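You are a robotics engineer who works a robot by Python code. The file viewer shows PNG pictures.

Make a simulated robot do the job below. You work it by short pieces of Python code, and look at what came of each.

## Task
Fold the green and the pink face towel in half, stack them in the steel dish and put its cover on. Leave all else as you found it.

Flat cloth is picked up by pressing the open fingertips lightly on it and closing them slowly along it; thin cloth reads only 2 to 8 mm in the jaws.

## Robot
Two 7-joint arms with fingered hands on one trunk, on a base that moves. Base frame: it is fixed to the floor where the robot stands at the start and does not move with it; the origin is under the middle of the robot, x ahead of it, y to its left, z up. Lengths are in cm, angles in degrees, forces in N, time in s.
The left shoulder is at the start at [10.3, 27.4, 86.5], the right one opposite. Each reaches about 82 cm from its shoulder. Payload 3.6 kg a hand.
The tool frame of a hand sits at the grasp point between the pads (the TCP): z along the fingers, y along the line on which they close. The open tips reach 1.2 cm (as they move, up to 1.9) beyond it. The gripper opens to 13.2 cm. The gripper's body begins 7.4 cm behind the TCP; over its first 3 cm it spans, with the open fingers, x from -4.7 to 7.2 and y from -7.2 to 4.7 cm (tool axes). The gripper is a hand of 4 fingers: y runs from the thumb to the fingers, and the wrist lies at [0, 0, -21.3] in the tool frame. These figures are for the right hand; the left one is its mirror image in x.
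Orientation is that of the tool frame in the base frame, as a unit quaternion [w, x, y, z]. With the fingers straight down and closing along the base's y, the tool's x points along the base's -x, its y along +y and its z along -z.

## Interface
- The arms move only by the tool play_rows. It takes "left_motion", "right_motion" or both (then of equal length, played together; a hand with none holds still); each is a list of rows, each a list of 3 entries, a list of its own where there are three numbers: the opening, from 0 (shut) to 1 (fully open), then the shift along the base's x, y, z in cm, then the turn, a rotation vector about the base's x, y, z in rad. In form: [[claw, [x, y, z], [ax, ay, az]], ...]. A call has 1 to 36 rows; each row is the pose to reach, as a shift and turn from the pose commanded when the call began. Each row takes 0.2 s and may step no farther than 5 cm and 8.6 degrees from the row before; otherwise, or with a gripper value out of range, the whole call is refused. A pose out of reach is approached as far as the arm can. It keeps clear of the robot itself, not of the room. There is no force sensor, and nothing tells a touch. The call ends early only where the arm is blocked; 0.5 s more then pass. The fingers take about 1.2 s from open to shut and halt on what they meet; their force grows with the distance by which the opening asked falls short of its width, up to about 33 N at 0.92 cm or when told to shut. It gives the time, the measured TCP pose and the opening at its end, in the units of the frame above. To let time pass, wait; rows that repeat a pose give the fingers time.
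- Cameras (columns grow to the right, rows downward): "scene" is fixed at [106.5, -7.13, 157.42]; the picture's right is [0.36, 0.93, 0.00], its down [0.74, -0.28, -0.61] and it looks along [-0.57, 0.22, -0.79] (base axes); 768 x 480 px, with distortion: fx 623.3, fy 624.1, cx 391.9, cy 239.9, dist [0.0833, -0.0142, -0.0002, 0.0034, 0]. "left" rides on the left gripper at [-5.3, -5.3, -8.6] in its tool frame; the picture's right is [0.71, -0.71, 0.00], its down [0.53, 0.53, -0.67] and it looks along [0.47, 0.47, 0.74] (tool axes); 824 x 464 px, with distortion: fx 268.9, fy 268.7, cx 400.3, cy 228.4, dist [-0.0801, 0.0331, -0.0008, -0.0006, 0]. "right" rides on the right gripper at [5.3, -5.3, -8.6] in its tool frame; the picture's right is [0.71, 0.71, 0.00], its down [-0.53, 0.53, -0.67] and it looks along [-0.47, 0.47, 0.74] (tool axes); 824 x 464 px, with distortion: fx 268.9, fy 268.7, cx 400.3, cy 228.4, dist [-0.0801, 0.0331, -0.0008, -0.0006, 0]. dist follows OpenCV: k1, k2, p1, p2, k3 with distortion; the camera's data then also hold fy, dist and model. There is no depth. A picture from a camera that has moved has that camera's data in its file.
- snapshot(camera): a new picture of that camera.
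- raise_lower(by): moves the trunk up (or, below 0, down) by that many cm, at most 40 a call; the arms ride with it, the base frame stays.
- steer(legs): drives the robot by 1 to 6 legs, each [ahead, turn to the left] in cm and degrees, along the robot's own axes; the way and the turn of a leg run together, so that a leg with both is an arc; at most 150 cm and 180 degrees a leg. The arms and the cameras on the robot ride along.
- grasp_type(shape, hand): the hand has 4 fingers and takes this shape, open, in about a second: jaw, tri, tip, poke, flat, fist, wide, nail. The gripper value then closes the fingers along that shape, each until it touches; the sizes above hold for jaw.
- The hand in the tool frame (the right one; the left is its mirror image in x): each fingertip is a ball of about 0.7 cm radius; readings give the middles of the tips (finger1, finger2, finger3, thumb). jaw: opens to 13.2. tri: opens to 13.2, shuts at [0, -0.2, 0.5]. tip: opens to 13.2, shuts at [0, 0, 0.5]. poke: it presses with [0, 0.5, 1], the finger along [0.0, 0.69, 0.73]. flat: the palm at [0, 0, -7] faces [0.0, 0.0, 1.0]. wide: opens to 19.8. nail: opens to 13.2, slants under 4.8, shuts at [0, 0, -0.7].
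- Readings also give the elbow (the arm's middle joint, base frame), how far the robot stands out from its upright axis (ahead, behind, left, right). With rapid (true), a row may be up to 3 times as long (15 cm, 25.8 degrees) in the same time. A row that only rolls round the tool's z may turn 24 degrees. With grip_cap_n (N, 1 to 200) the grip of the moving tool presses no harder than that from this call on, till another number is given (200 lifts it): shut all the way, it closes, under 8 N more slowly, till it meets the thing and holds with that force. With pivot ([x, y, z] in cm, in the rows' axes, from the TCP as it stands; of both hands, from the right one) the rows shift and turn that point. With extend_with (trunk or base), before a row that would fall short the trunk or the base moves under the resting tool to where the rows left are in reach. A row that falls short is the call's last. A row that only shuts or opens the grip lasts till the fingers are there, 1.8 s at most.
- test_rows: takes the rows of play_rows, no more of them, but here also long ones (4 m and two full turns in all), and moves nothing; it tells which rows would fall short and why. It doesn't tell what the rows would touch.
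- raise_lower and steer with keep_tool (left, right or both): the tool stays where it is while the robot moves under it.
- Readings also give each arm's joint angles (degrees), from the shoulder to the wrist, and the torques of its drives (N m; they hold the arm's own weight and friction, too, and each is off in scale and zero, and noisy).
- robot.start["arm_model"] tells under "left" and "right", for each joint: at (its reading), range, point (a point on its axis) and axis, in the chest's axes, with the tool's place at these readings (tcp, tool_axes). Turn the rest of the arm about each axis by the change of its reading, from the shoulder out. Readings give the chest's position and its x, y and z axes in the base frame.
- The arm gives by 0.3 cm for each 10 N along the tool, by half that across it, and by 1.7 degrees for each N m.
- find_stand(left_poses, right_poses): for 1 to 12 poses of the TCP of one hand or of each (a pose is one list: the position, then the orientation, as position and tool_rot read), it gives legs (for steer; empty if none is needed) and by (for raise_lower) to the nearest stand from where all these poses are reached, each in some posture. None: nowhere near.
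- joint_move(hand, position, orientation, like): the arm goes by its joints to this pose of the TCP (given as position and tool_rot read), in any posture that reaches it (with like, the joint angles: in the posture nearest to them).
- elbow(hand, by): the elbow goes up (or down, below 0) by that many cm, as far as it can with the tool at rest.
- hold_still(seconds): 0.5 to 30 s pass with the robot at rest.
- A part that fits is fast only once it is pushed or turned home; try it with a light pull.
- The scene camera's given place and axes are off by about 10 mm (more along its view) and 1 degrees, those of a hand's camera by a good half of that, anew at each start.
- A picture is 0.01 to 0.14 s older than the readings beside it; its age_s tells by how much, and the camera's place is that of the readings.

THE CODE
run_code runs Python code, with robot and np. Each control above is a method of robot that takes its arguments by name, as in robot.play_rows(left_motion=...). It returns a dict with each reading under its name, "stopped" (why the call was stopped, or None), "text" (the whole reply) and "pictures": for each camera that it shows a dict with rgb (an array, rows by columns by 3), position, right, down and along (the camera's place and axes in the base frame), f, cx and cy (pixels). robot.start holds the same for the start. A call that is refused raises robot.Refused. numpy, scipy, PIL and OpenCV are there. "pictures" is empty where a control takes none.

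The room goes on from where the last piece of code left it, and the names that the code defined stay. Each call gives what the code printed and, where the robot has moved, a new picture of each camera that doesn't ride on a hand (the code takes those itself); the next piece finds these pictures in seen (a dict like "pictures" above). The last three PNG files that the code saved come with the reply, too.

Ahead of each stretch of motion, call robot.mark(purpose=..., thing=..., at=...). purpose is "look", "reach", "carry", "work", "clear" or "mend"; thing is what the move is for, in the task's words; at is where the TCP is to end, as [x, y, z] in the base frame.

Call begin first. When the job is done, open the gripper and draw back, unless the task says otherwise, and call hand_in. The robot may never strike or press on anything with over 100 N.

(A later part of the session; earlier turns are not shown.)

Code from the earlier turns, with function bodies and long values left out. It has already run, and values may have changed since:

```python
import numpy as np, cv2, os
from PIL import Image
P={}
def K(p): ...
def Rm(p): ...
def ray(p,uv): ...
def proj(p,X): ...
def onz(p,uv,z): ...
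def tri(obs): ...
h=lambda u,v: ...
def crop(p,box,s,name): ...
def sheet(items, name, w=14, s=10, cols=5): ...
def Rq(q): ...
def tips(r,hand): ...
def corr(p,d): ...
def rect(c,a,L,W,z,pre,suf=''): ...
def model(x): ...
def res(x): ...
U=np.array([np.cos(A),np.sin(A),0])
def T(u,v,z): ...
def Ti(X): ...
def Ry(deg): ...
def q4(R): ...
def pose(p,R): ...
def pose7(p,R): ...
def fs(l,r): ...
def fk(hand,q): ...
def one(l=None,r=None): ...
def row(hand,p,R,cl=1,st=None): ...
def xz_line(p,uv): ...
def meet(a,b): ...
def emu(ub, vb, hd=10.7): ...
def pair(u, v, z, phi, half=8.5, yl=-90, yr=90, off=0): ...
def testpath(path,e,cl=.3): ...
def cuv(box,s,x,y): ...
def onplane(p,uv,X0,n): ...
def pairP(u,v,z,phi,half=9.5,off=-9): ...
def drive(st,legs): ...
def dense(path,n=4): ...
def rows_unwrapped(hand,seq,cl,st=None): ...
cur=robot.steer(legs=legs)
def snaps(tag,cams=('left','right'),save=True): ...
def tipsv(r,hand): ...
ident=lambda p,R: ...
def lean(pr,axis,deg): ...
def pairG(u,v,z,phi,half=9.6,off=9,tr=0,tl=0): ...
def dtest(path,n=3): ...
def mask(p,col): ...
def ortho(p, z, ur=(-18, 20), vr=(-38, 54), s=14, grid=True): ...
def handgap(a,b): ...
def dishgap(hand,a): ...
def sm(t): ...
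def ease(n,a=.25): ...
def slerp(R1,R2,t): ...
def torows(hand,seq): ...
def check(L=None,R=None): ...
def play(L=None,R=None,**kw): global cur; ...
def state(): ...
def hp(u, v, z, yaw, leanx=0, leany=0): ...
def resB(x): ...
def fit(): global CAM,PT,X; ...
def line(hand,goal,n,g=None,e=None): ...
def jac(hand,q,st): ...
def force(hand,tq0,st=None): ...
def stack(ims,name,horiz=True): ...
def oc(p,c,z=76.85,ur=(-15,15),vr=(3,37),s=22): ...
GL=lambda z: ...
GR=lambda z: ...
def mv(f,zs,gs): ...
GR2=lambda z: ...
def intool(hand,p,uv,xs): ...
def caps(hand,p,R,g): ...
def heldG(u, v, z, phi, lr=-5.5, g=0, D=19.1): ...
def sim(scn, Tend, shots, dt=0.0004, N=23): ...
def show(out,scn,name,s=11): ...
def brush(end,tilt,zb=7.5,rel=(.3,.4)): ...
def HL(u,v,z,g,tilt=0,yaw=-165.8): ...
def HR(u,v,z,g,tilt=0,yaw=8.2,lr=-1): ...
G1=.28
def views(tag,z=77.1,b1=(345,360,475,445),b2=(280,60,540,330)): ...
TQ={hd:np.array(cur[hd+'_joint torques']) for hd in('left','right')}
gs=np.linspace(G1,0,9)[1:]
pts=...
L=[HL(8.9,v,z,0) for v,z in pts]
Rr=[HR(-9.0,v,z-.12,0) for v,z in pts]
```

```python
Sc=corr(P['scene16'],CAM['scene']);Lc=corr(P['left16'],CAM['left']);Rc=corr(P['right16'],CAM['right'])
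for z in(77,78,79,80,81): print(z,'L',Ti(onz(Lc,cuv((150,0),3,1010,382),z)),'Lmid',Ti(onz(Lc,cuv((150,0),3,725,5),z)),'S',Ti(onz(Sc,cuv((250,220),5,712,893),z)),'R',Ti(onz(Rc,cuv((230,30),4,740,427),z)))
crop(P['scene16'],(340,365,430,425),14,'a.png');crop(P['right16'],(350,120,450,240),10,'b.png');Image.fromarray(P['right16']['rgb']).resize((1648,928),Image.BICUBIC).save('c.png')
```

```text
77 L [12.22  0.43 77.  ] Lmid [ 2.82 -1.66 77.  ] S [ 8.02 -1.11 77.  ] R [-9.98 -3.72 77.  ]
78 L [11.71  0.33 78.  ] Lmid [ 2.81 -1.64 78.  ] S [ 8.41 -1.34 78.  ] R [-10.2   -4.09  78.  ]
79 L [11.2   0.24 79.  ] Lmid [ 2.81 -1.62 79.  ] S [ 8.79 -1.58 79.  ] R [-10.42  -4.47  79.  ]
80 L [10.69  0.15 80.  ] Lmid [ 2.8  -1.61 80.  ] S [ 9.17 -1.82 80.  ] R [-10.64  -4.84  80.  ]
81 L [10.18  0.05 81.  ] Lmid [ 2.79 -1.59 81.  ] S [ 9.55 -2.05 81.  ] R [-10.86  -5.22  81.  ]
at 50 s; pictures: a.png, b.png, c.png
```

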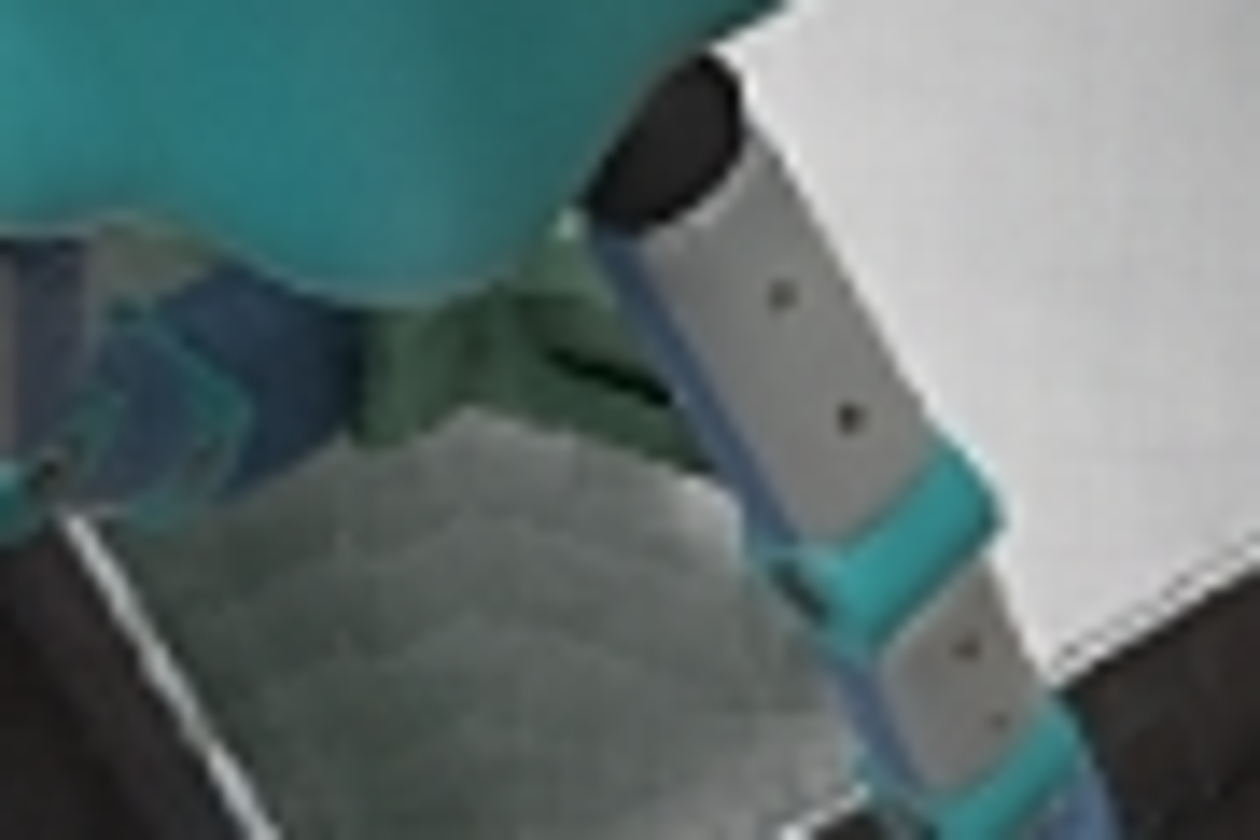

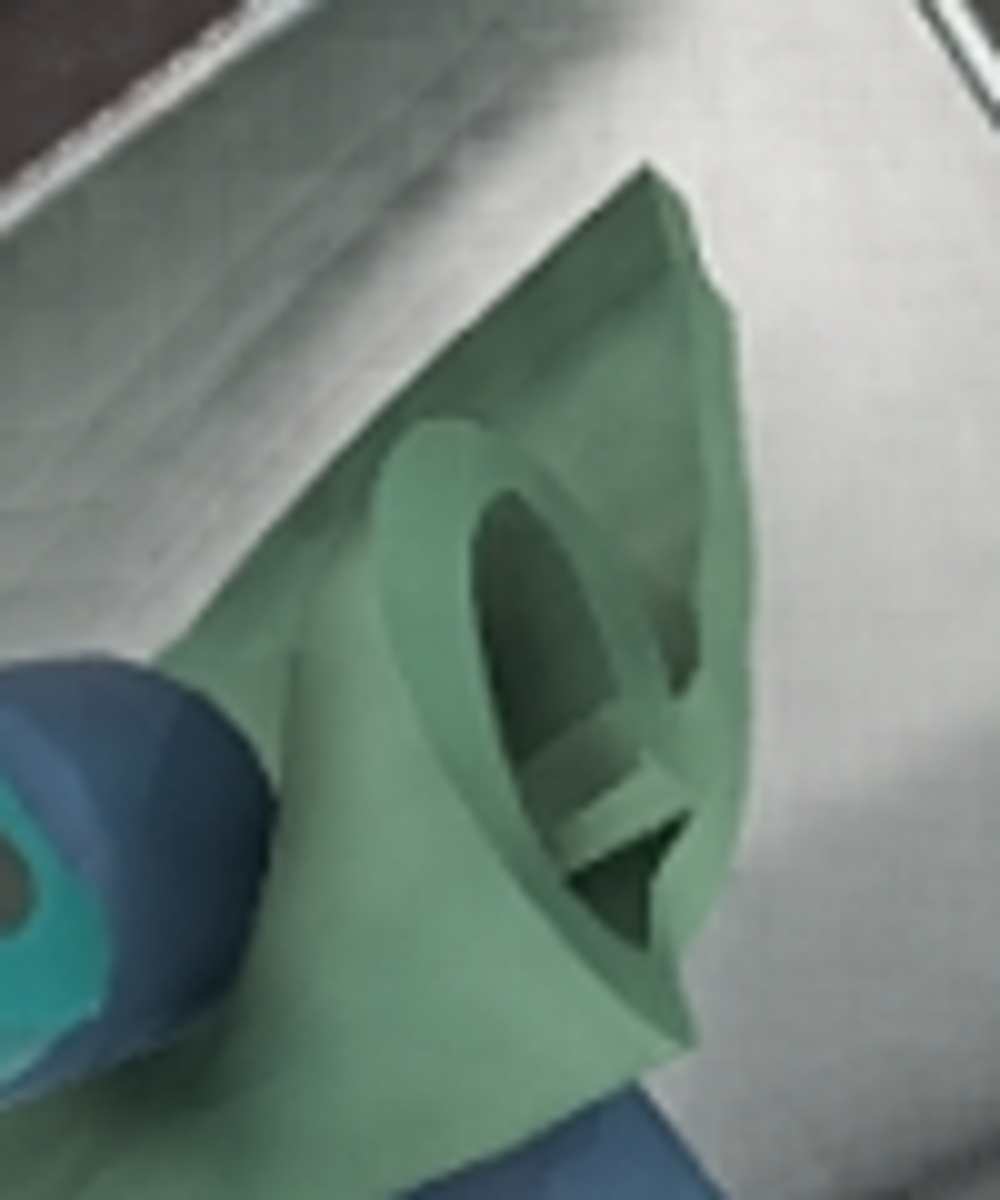

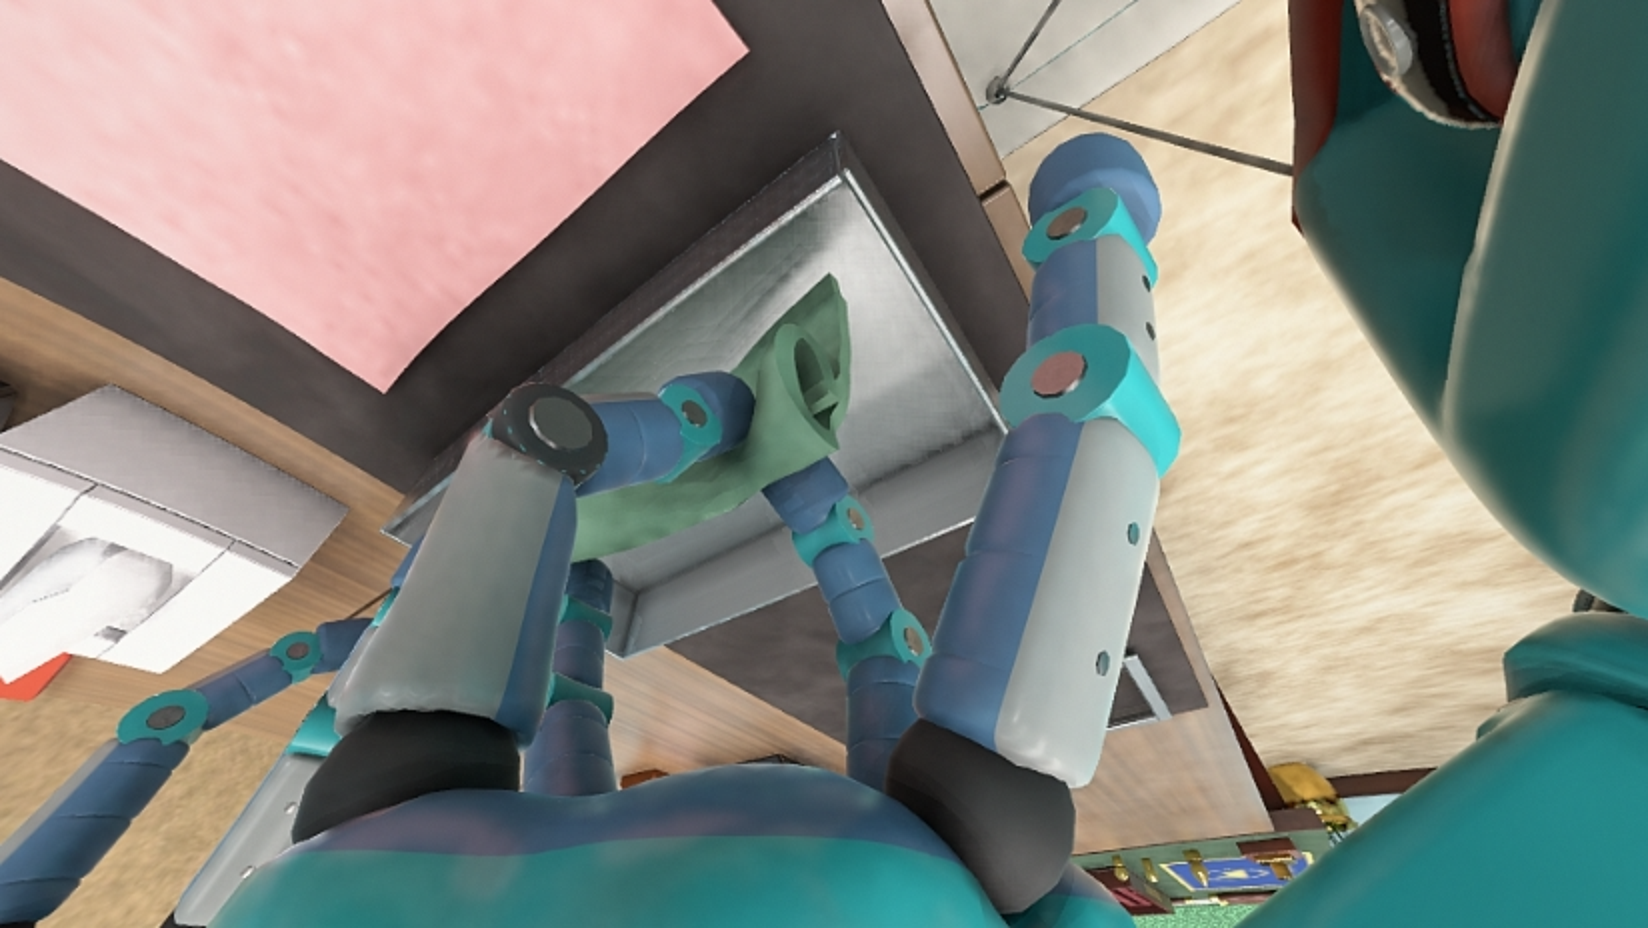

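```python
snaps('17');snaps('17',['scene'],False)
for c in('left','right','scene'): print(c,np.abs(cv2.GaussianBlur(P[c+'17']['rgb'],(0,0),1.5).astype(int)-cv2.GaussianBlur(P[c+'16']['rgb'],(0,0),1.5)).max(2).__gt__(20).sum())
crop(P['scene17'],(260,240,450,460),6,'c.png')
```

```text
left 0
right 0
scene 0
at 50 s; pictures: left.png, right.png, c.png
```

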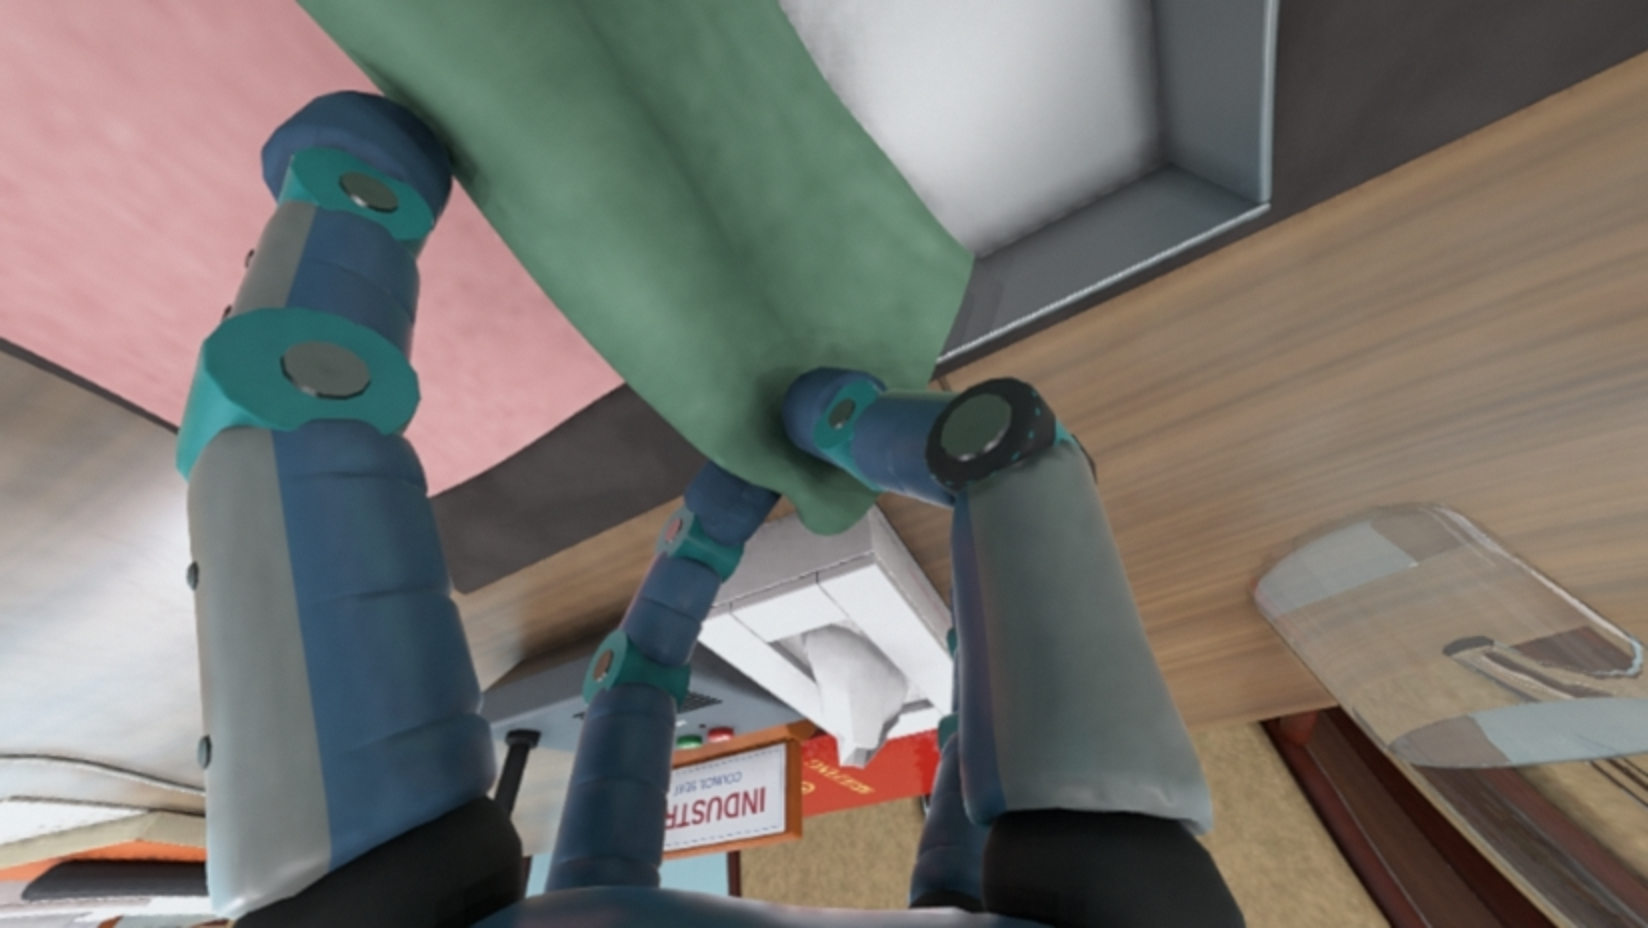

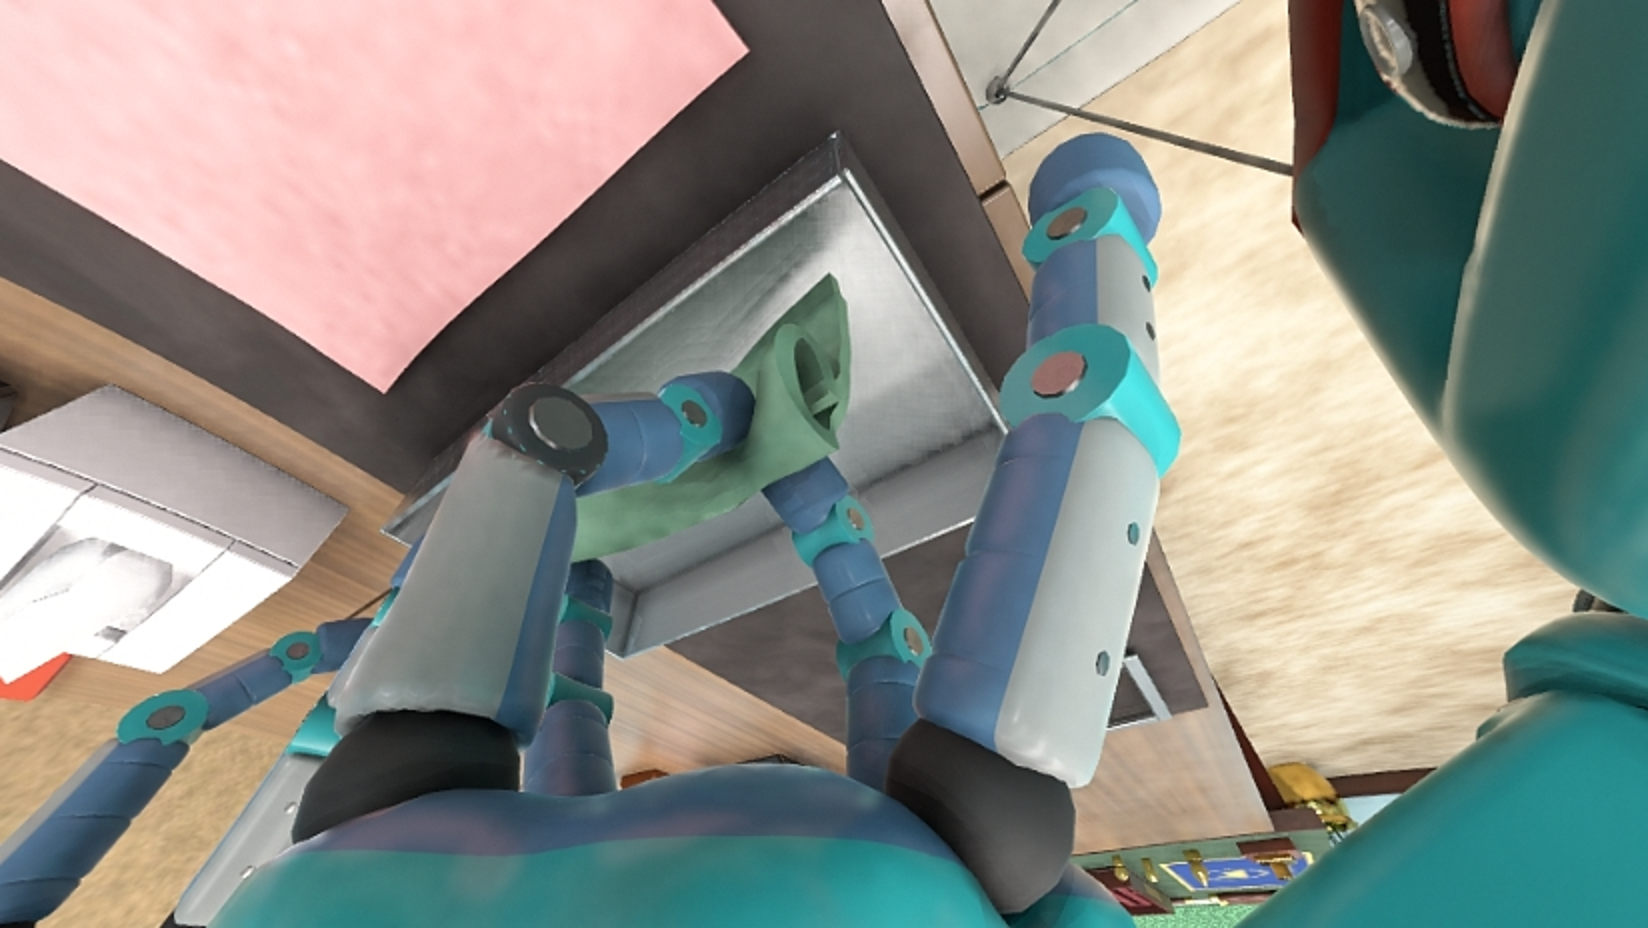

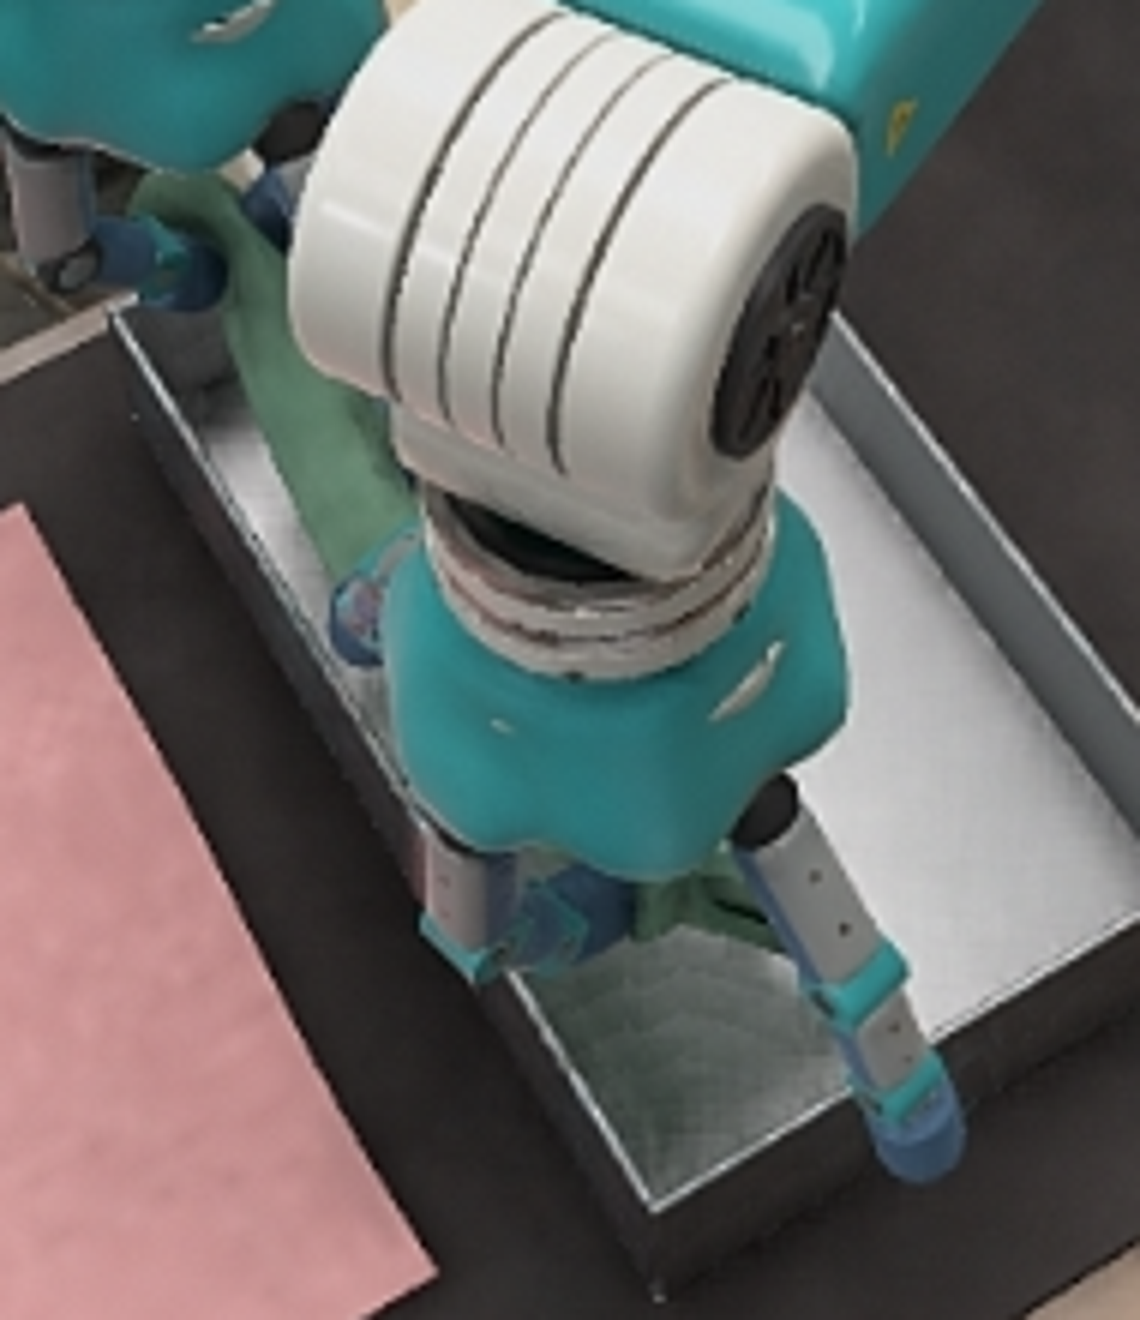

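```python
e=ease(6)
L=[HL(8.9,-5.3-.3*t,87.7-.2*t,0,-34*t) for t in e];Rr=[HR(-9.0,-5.3,87.58-.2*t,0,-17*t) for t in e]
check(L,Rr)
play(L,Rr);snaps('18');snaps('18',['scene'],False);crop(P['scene18'],(260,240,480,470),6,'c.png')
```

```text
left step 0.07 6.8 dish gap [5.1 5.2 5.3 5.1 4.9 4.9]
right step 0.04 3.4 dish gap [5.  5.  5.  5.  5.1 5.1]
hand gap [2.  2.  2.1 2.1 2.2 2.2]
every row is in reach
t 51.7 stopped None
left [ 8.69 -5.56 87.75] err [-0.21  0.    0.25] [-0.31  0.46  0.08] gap 1.47 
  tips [[-7.61, -0.01, 0.49], [-0.06, 0.82, 0.3], [7.48, -0.04, 0.42], [-0.01, -1.02, 0.23]] 
  tq [15.1, 3.53, 5.7, -1.65, 0.2, 0.34, 0.02] q [120.5, 40.9, -68.0, 76.0, 119.8, -74.1, -9.9]
right [-8.92 -5.45 87.58] err [ 0.11 -0.13  0.2 ] [-0.23  0.2   0.24] gap 1.49 
  tips [[7.63, -0.02, 0.37], [0.01, 0.63, 0.07], [-7.63, -0.07, 0.43], [0.01, -1.16, 0.36]] 
  tq [10.56, 4.5, 3.86, -3.37, 0.2, -0.33, -0.08] q [148.6, 35.2, -86.7, 96.0, 131.9, -101.1, -11.2]
at 52 s; pictures: scene, left.png, right.png, c.png
```

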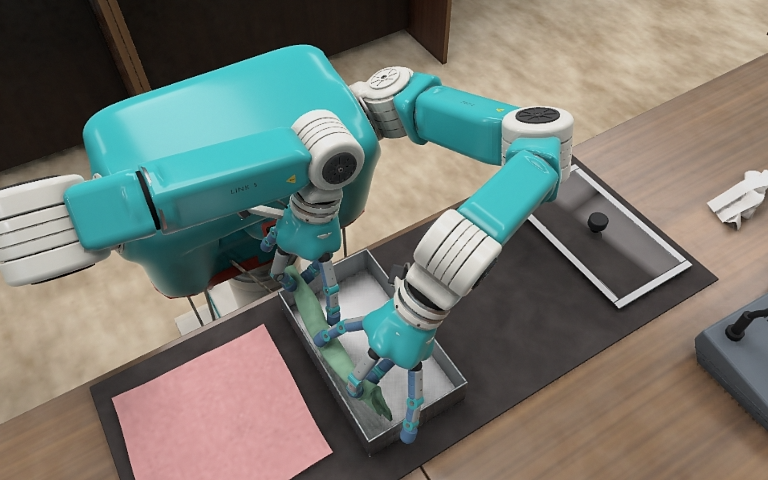

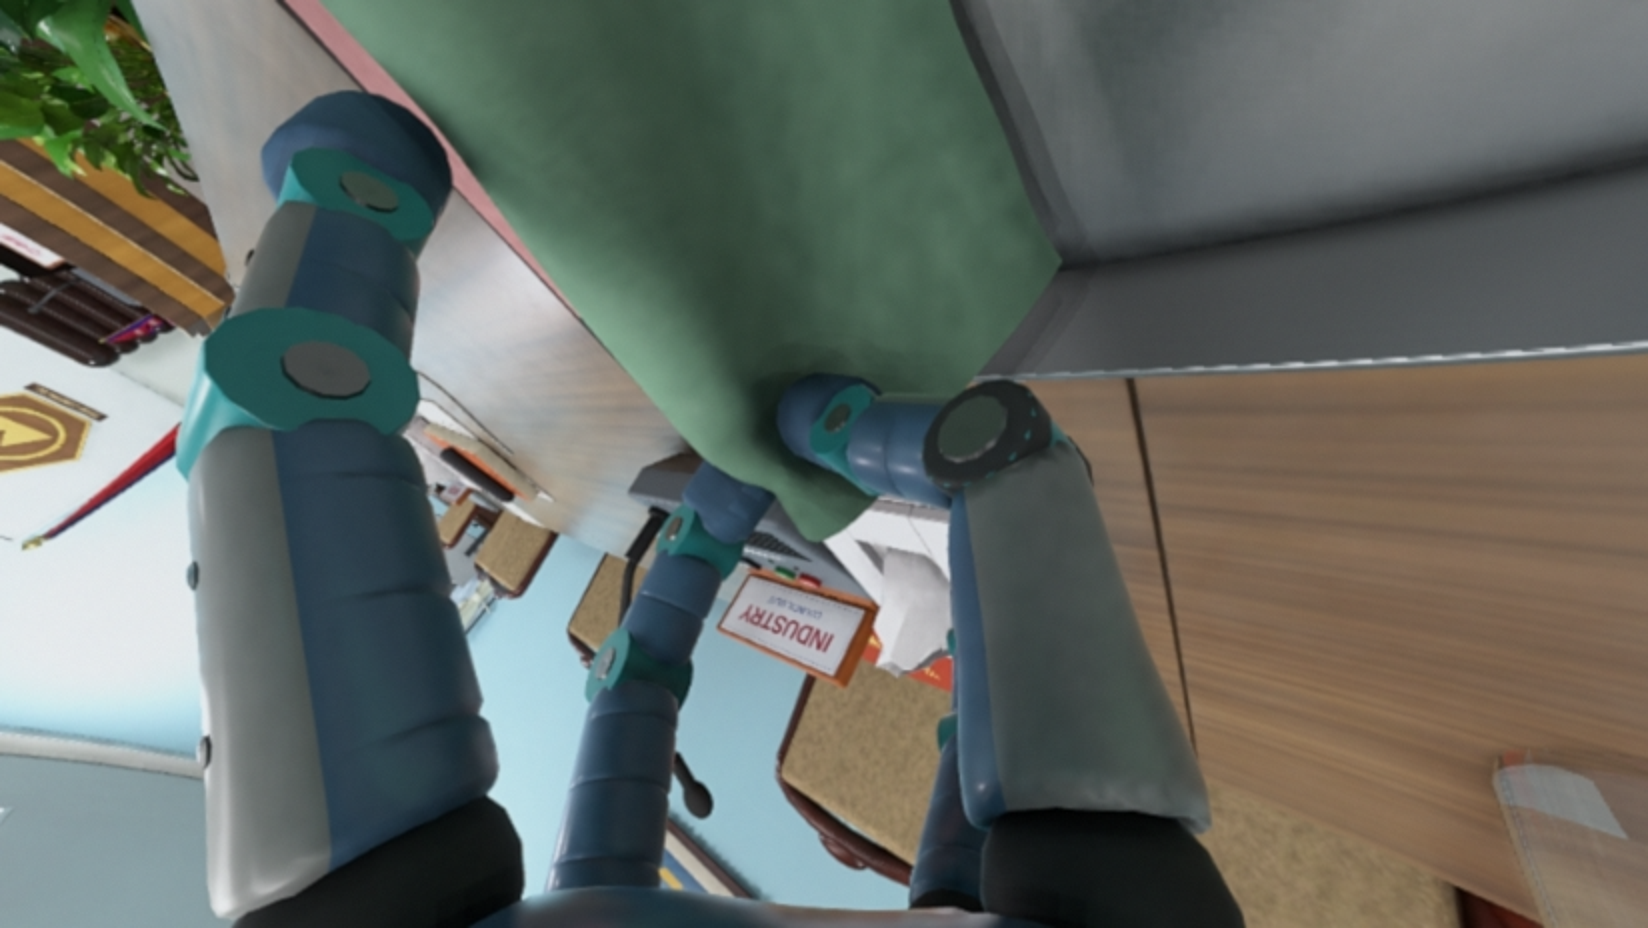

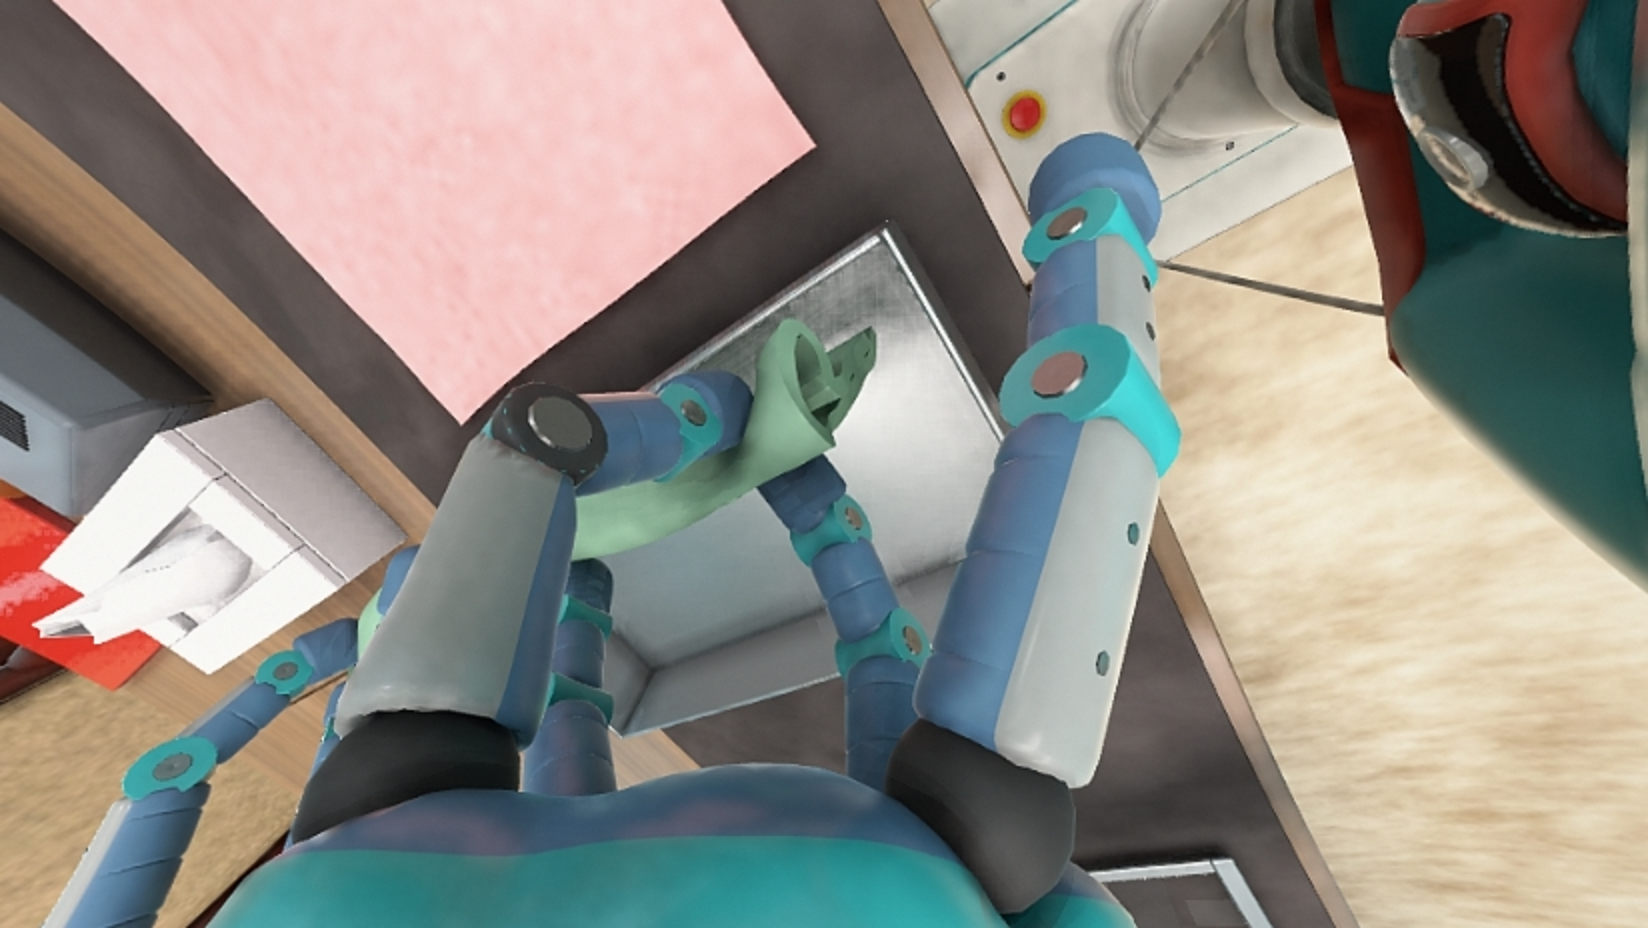

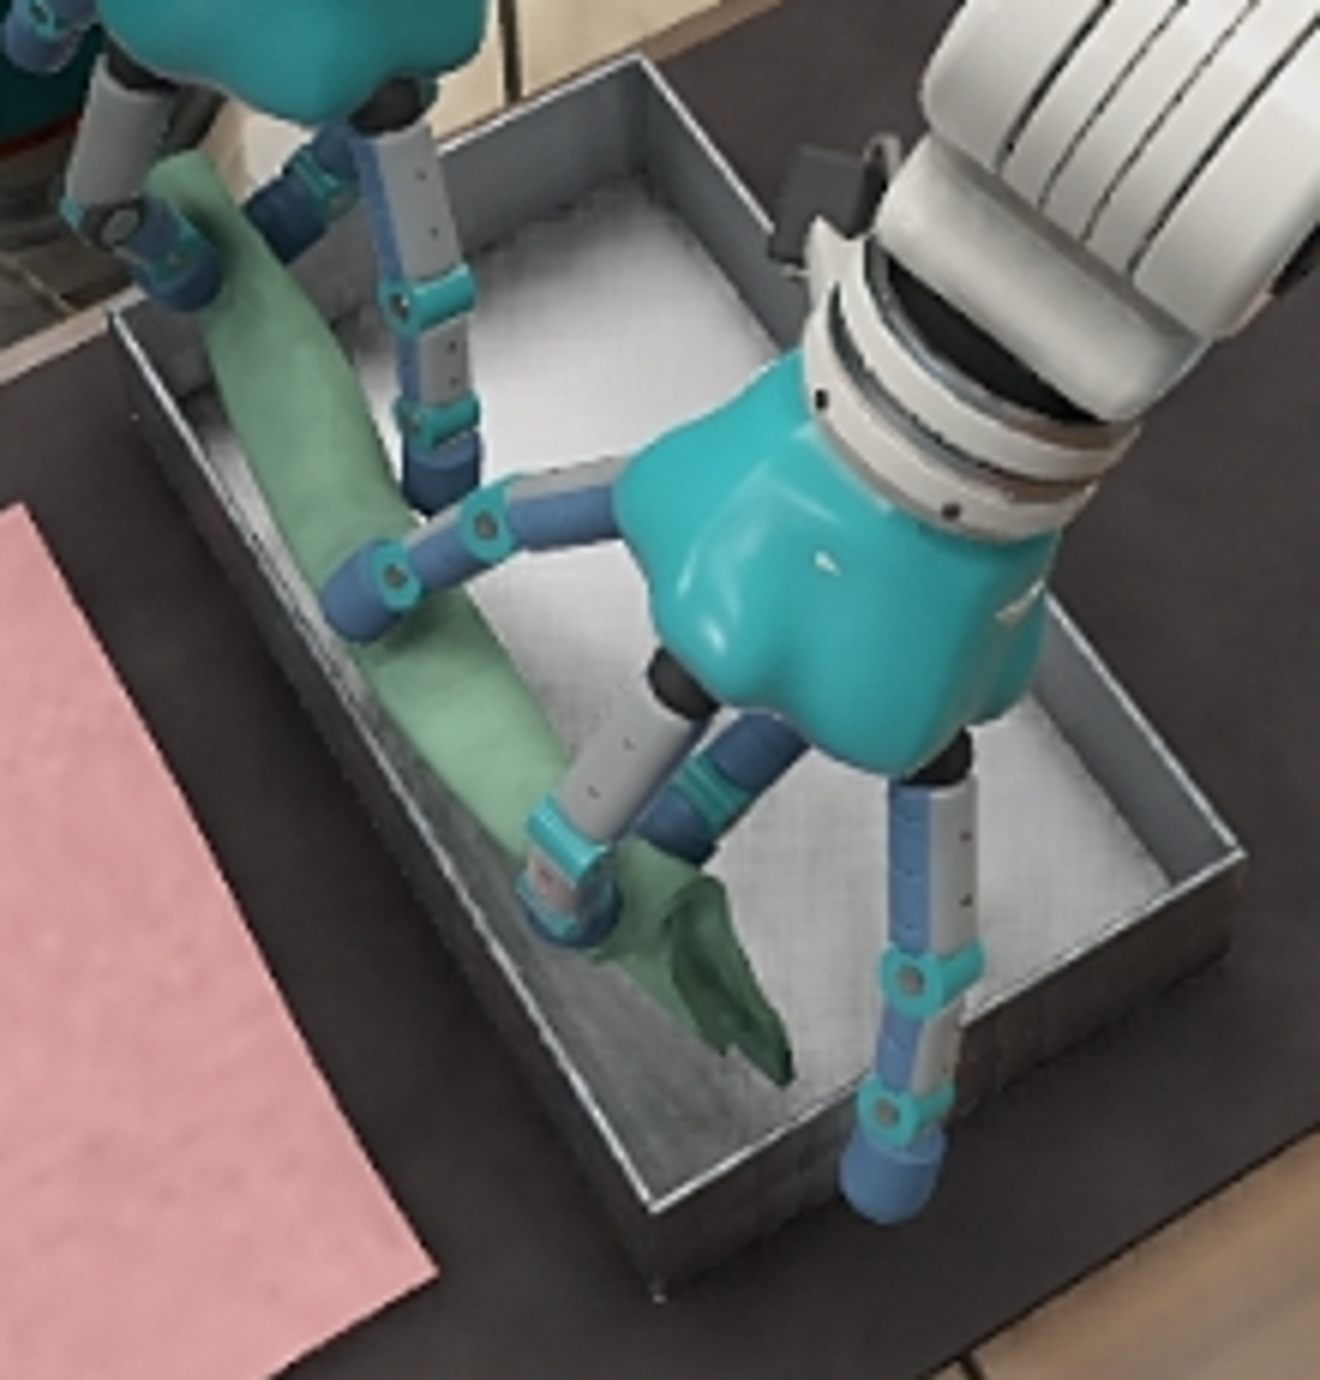

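```python
Sc=corr(P['scene18'],CAM['scene']);Lc=corr(P['left18'],CAM['left']);Rc=corr(P['right18'],CAM['right'])
x,e_=tri([(Sc,cuv((260,240),6,789,1084)),(Lc,h(1062,262))]);print('L long',Ti(x),e_)
for u in(10.5,11): print('L short',Ti(onplane(Sc,cuv((260,240),6,725,1054),T(u,0,0),U)))
for z in(77.5,78,78.5,79,80): print(z,'R',Ti(onz(Rc,h(873,327),z)),'Lmid',Ti(onz(Lc,h(952,2),z)))
crop(P['right18'],(370,140,460,240),11,'a.png');crop(P['scene18'],(345,370,405,430),16,'b.png')
```

```text
L long [11.11 -2.99 78.37] [0.16636416014233066, 0.16636416014232508]
L short [10.5  -4.39 80.48]
L short [11.   -4.66 81.84]
77.5 R [-10.56  -4.52  77.5 ] Lmid [ 4.57 -3.95 77.5 ]
78 R [-10.65  -4.61  78.  ] Lmid [ 4.51 -3.73 78.  ]
78.5 R [-10.75  -4.7   78.5 ] Lmid [ 4.44 -3.52 78.5 ]
79 R [-10.85  -4.79  79.  ] Lmid [ 4.37 -3.3  79.  ]
80 R [-11.04  -4.98  80.  ] Lmid [ 4.24 -2.88 80.  ]
at 52 s; pictures: a.png, b.png
```

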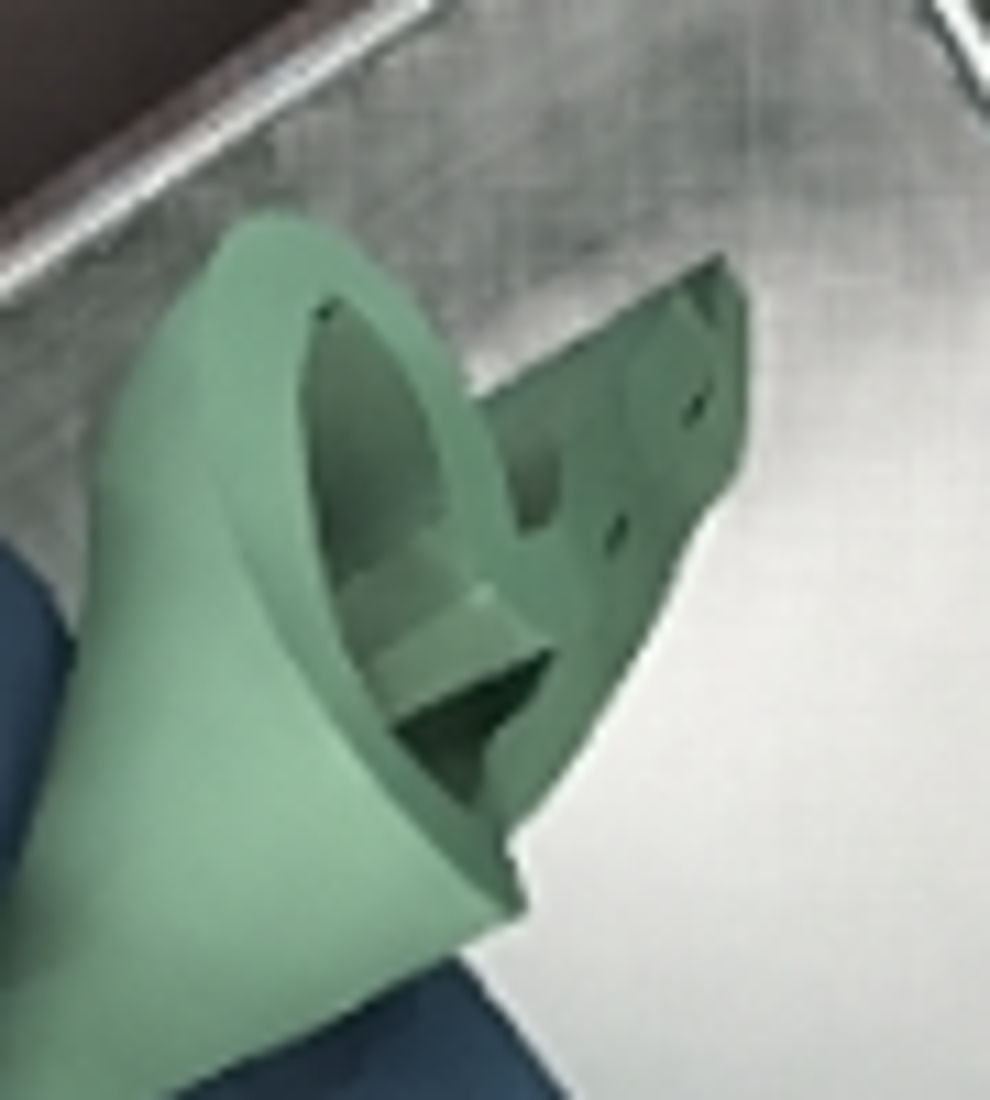

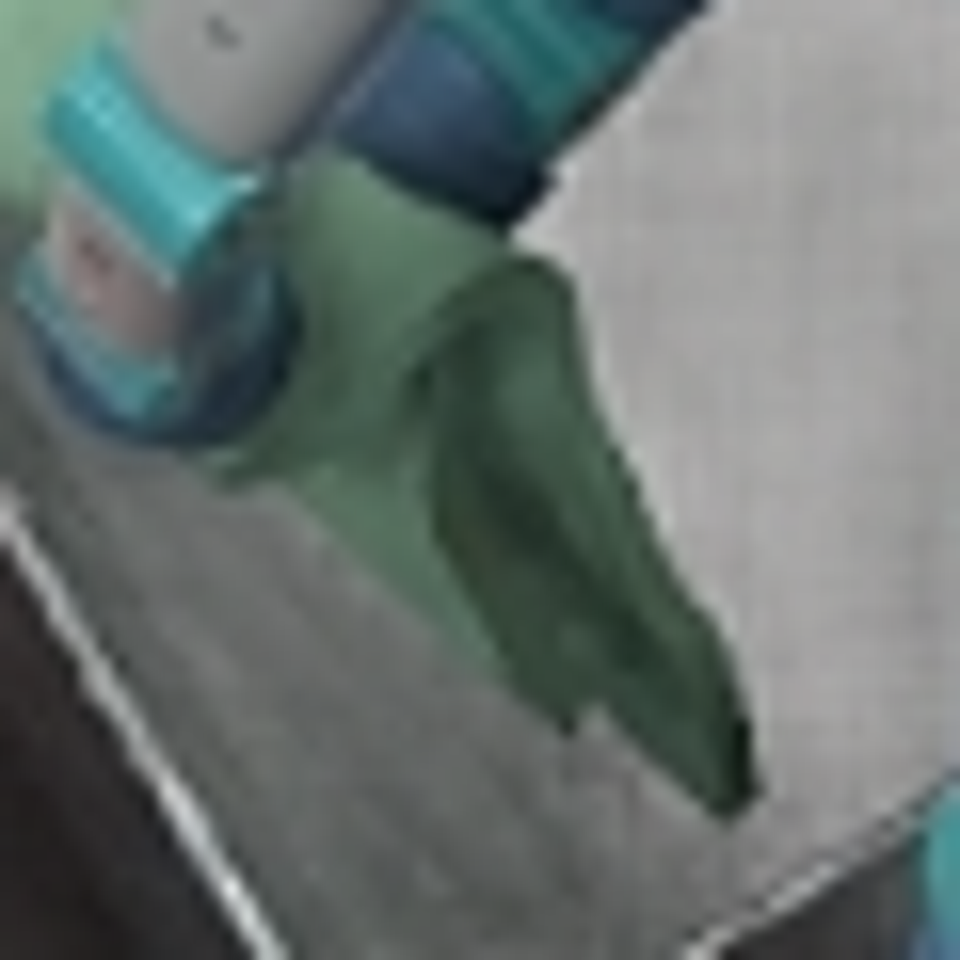

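```python
pl=[(-6.1,87.45,-35),(-7.1,87.1,-37),(-7.8,86.5,-39),(-7.9,85.9,-40),(-7.4,85.5,-40),(-6.4,85.35,-40),(-5.2,85.25,-40),(-4.0,85.05,-39),(-3.0,84.6,-37),(-2.3,84.1,-35)]
pr=[(-5.5,87.3,-18),(-5.9,86.95,-20),(-6.2,86.4,-22),(-6.3,85.85,-24),(-6.0,85.45,-25),(-5.4,85.25,-25),(-4.6,85.1,-25),(-3.7,84.85,-25),(-2.9,84.45,-25),(-2.3,84.0,-24)]
L=[HL(8.9,v,z,0,t) for v,z,t in pl];Rr=[HR(-9.0,v,z,0,t) for v,z,t in pr];check(L,Rr)
play(L,Rr);snaps('19');snaps('19',['scene'],False);crop(P['scene19'],(260,240,480,470),6,'c.png')
```

```text
left step 1.22 2.0 dish gap [4.6 4.  3.3 2.7 2.4 2.5 3.1 3.4 3.2 3. ]
right step 0.93 2.0 dish gap [5.  4.4 3.8 3.2 3.  3.1 3.2 3.5 3.4 3.2]
hand gap [2.5 2.9 3.2 3.2 3.  2.7 2.4 2.2 2.1 2. ]
every row is in reach
t 54.9 stopped None
left [ 8.85 -2.35 84.42] err [-0.04 -0.06  0.32] [ 0.17  0.14 -0.  ] gap 1.47 
  tips [[-7.61, -0.01, 0.49], [-0.06, 0.82, 0.3], [7.48, -0.04, 0.42], [0.05, -0.96, 0.21]] 
  tq [15.12, 3.41, 5.66, -1.56, 0.1, 0.36, 0.02] q [114.9, 46.9, -67.9, 84.2, 118.4, -70.6, -11.0]
right [-9.03 -2.27 84.24] err [-0.03  0.02  0.24] [-0.17 -0.13  0.1 ] gap 1.48 
  tips [[7.63, -0.02, 0.37], [0.01, 0.63, 0.07], [-7.63, -0.07, 0.43], [0.01, -1.16, 0.36]] 
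  tq [9.68, 6.31, 3.66, -2.65, 0.15, -0.21, -0.04] q [148.1, 24.5, -89.9, 89.9, 130.7, -102.6, -9.9]
at 55 s; pictures: scene, left.png, right.png, c.png
```

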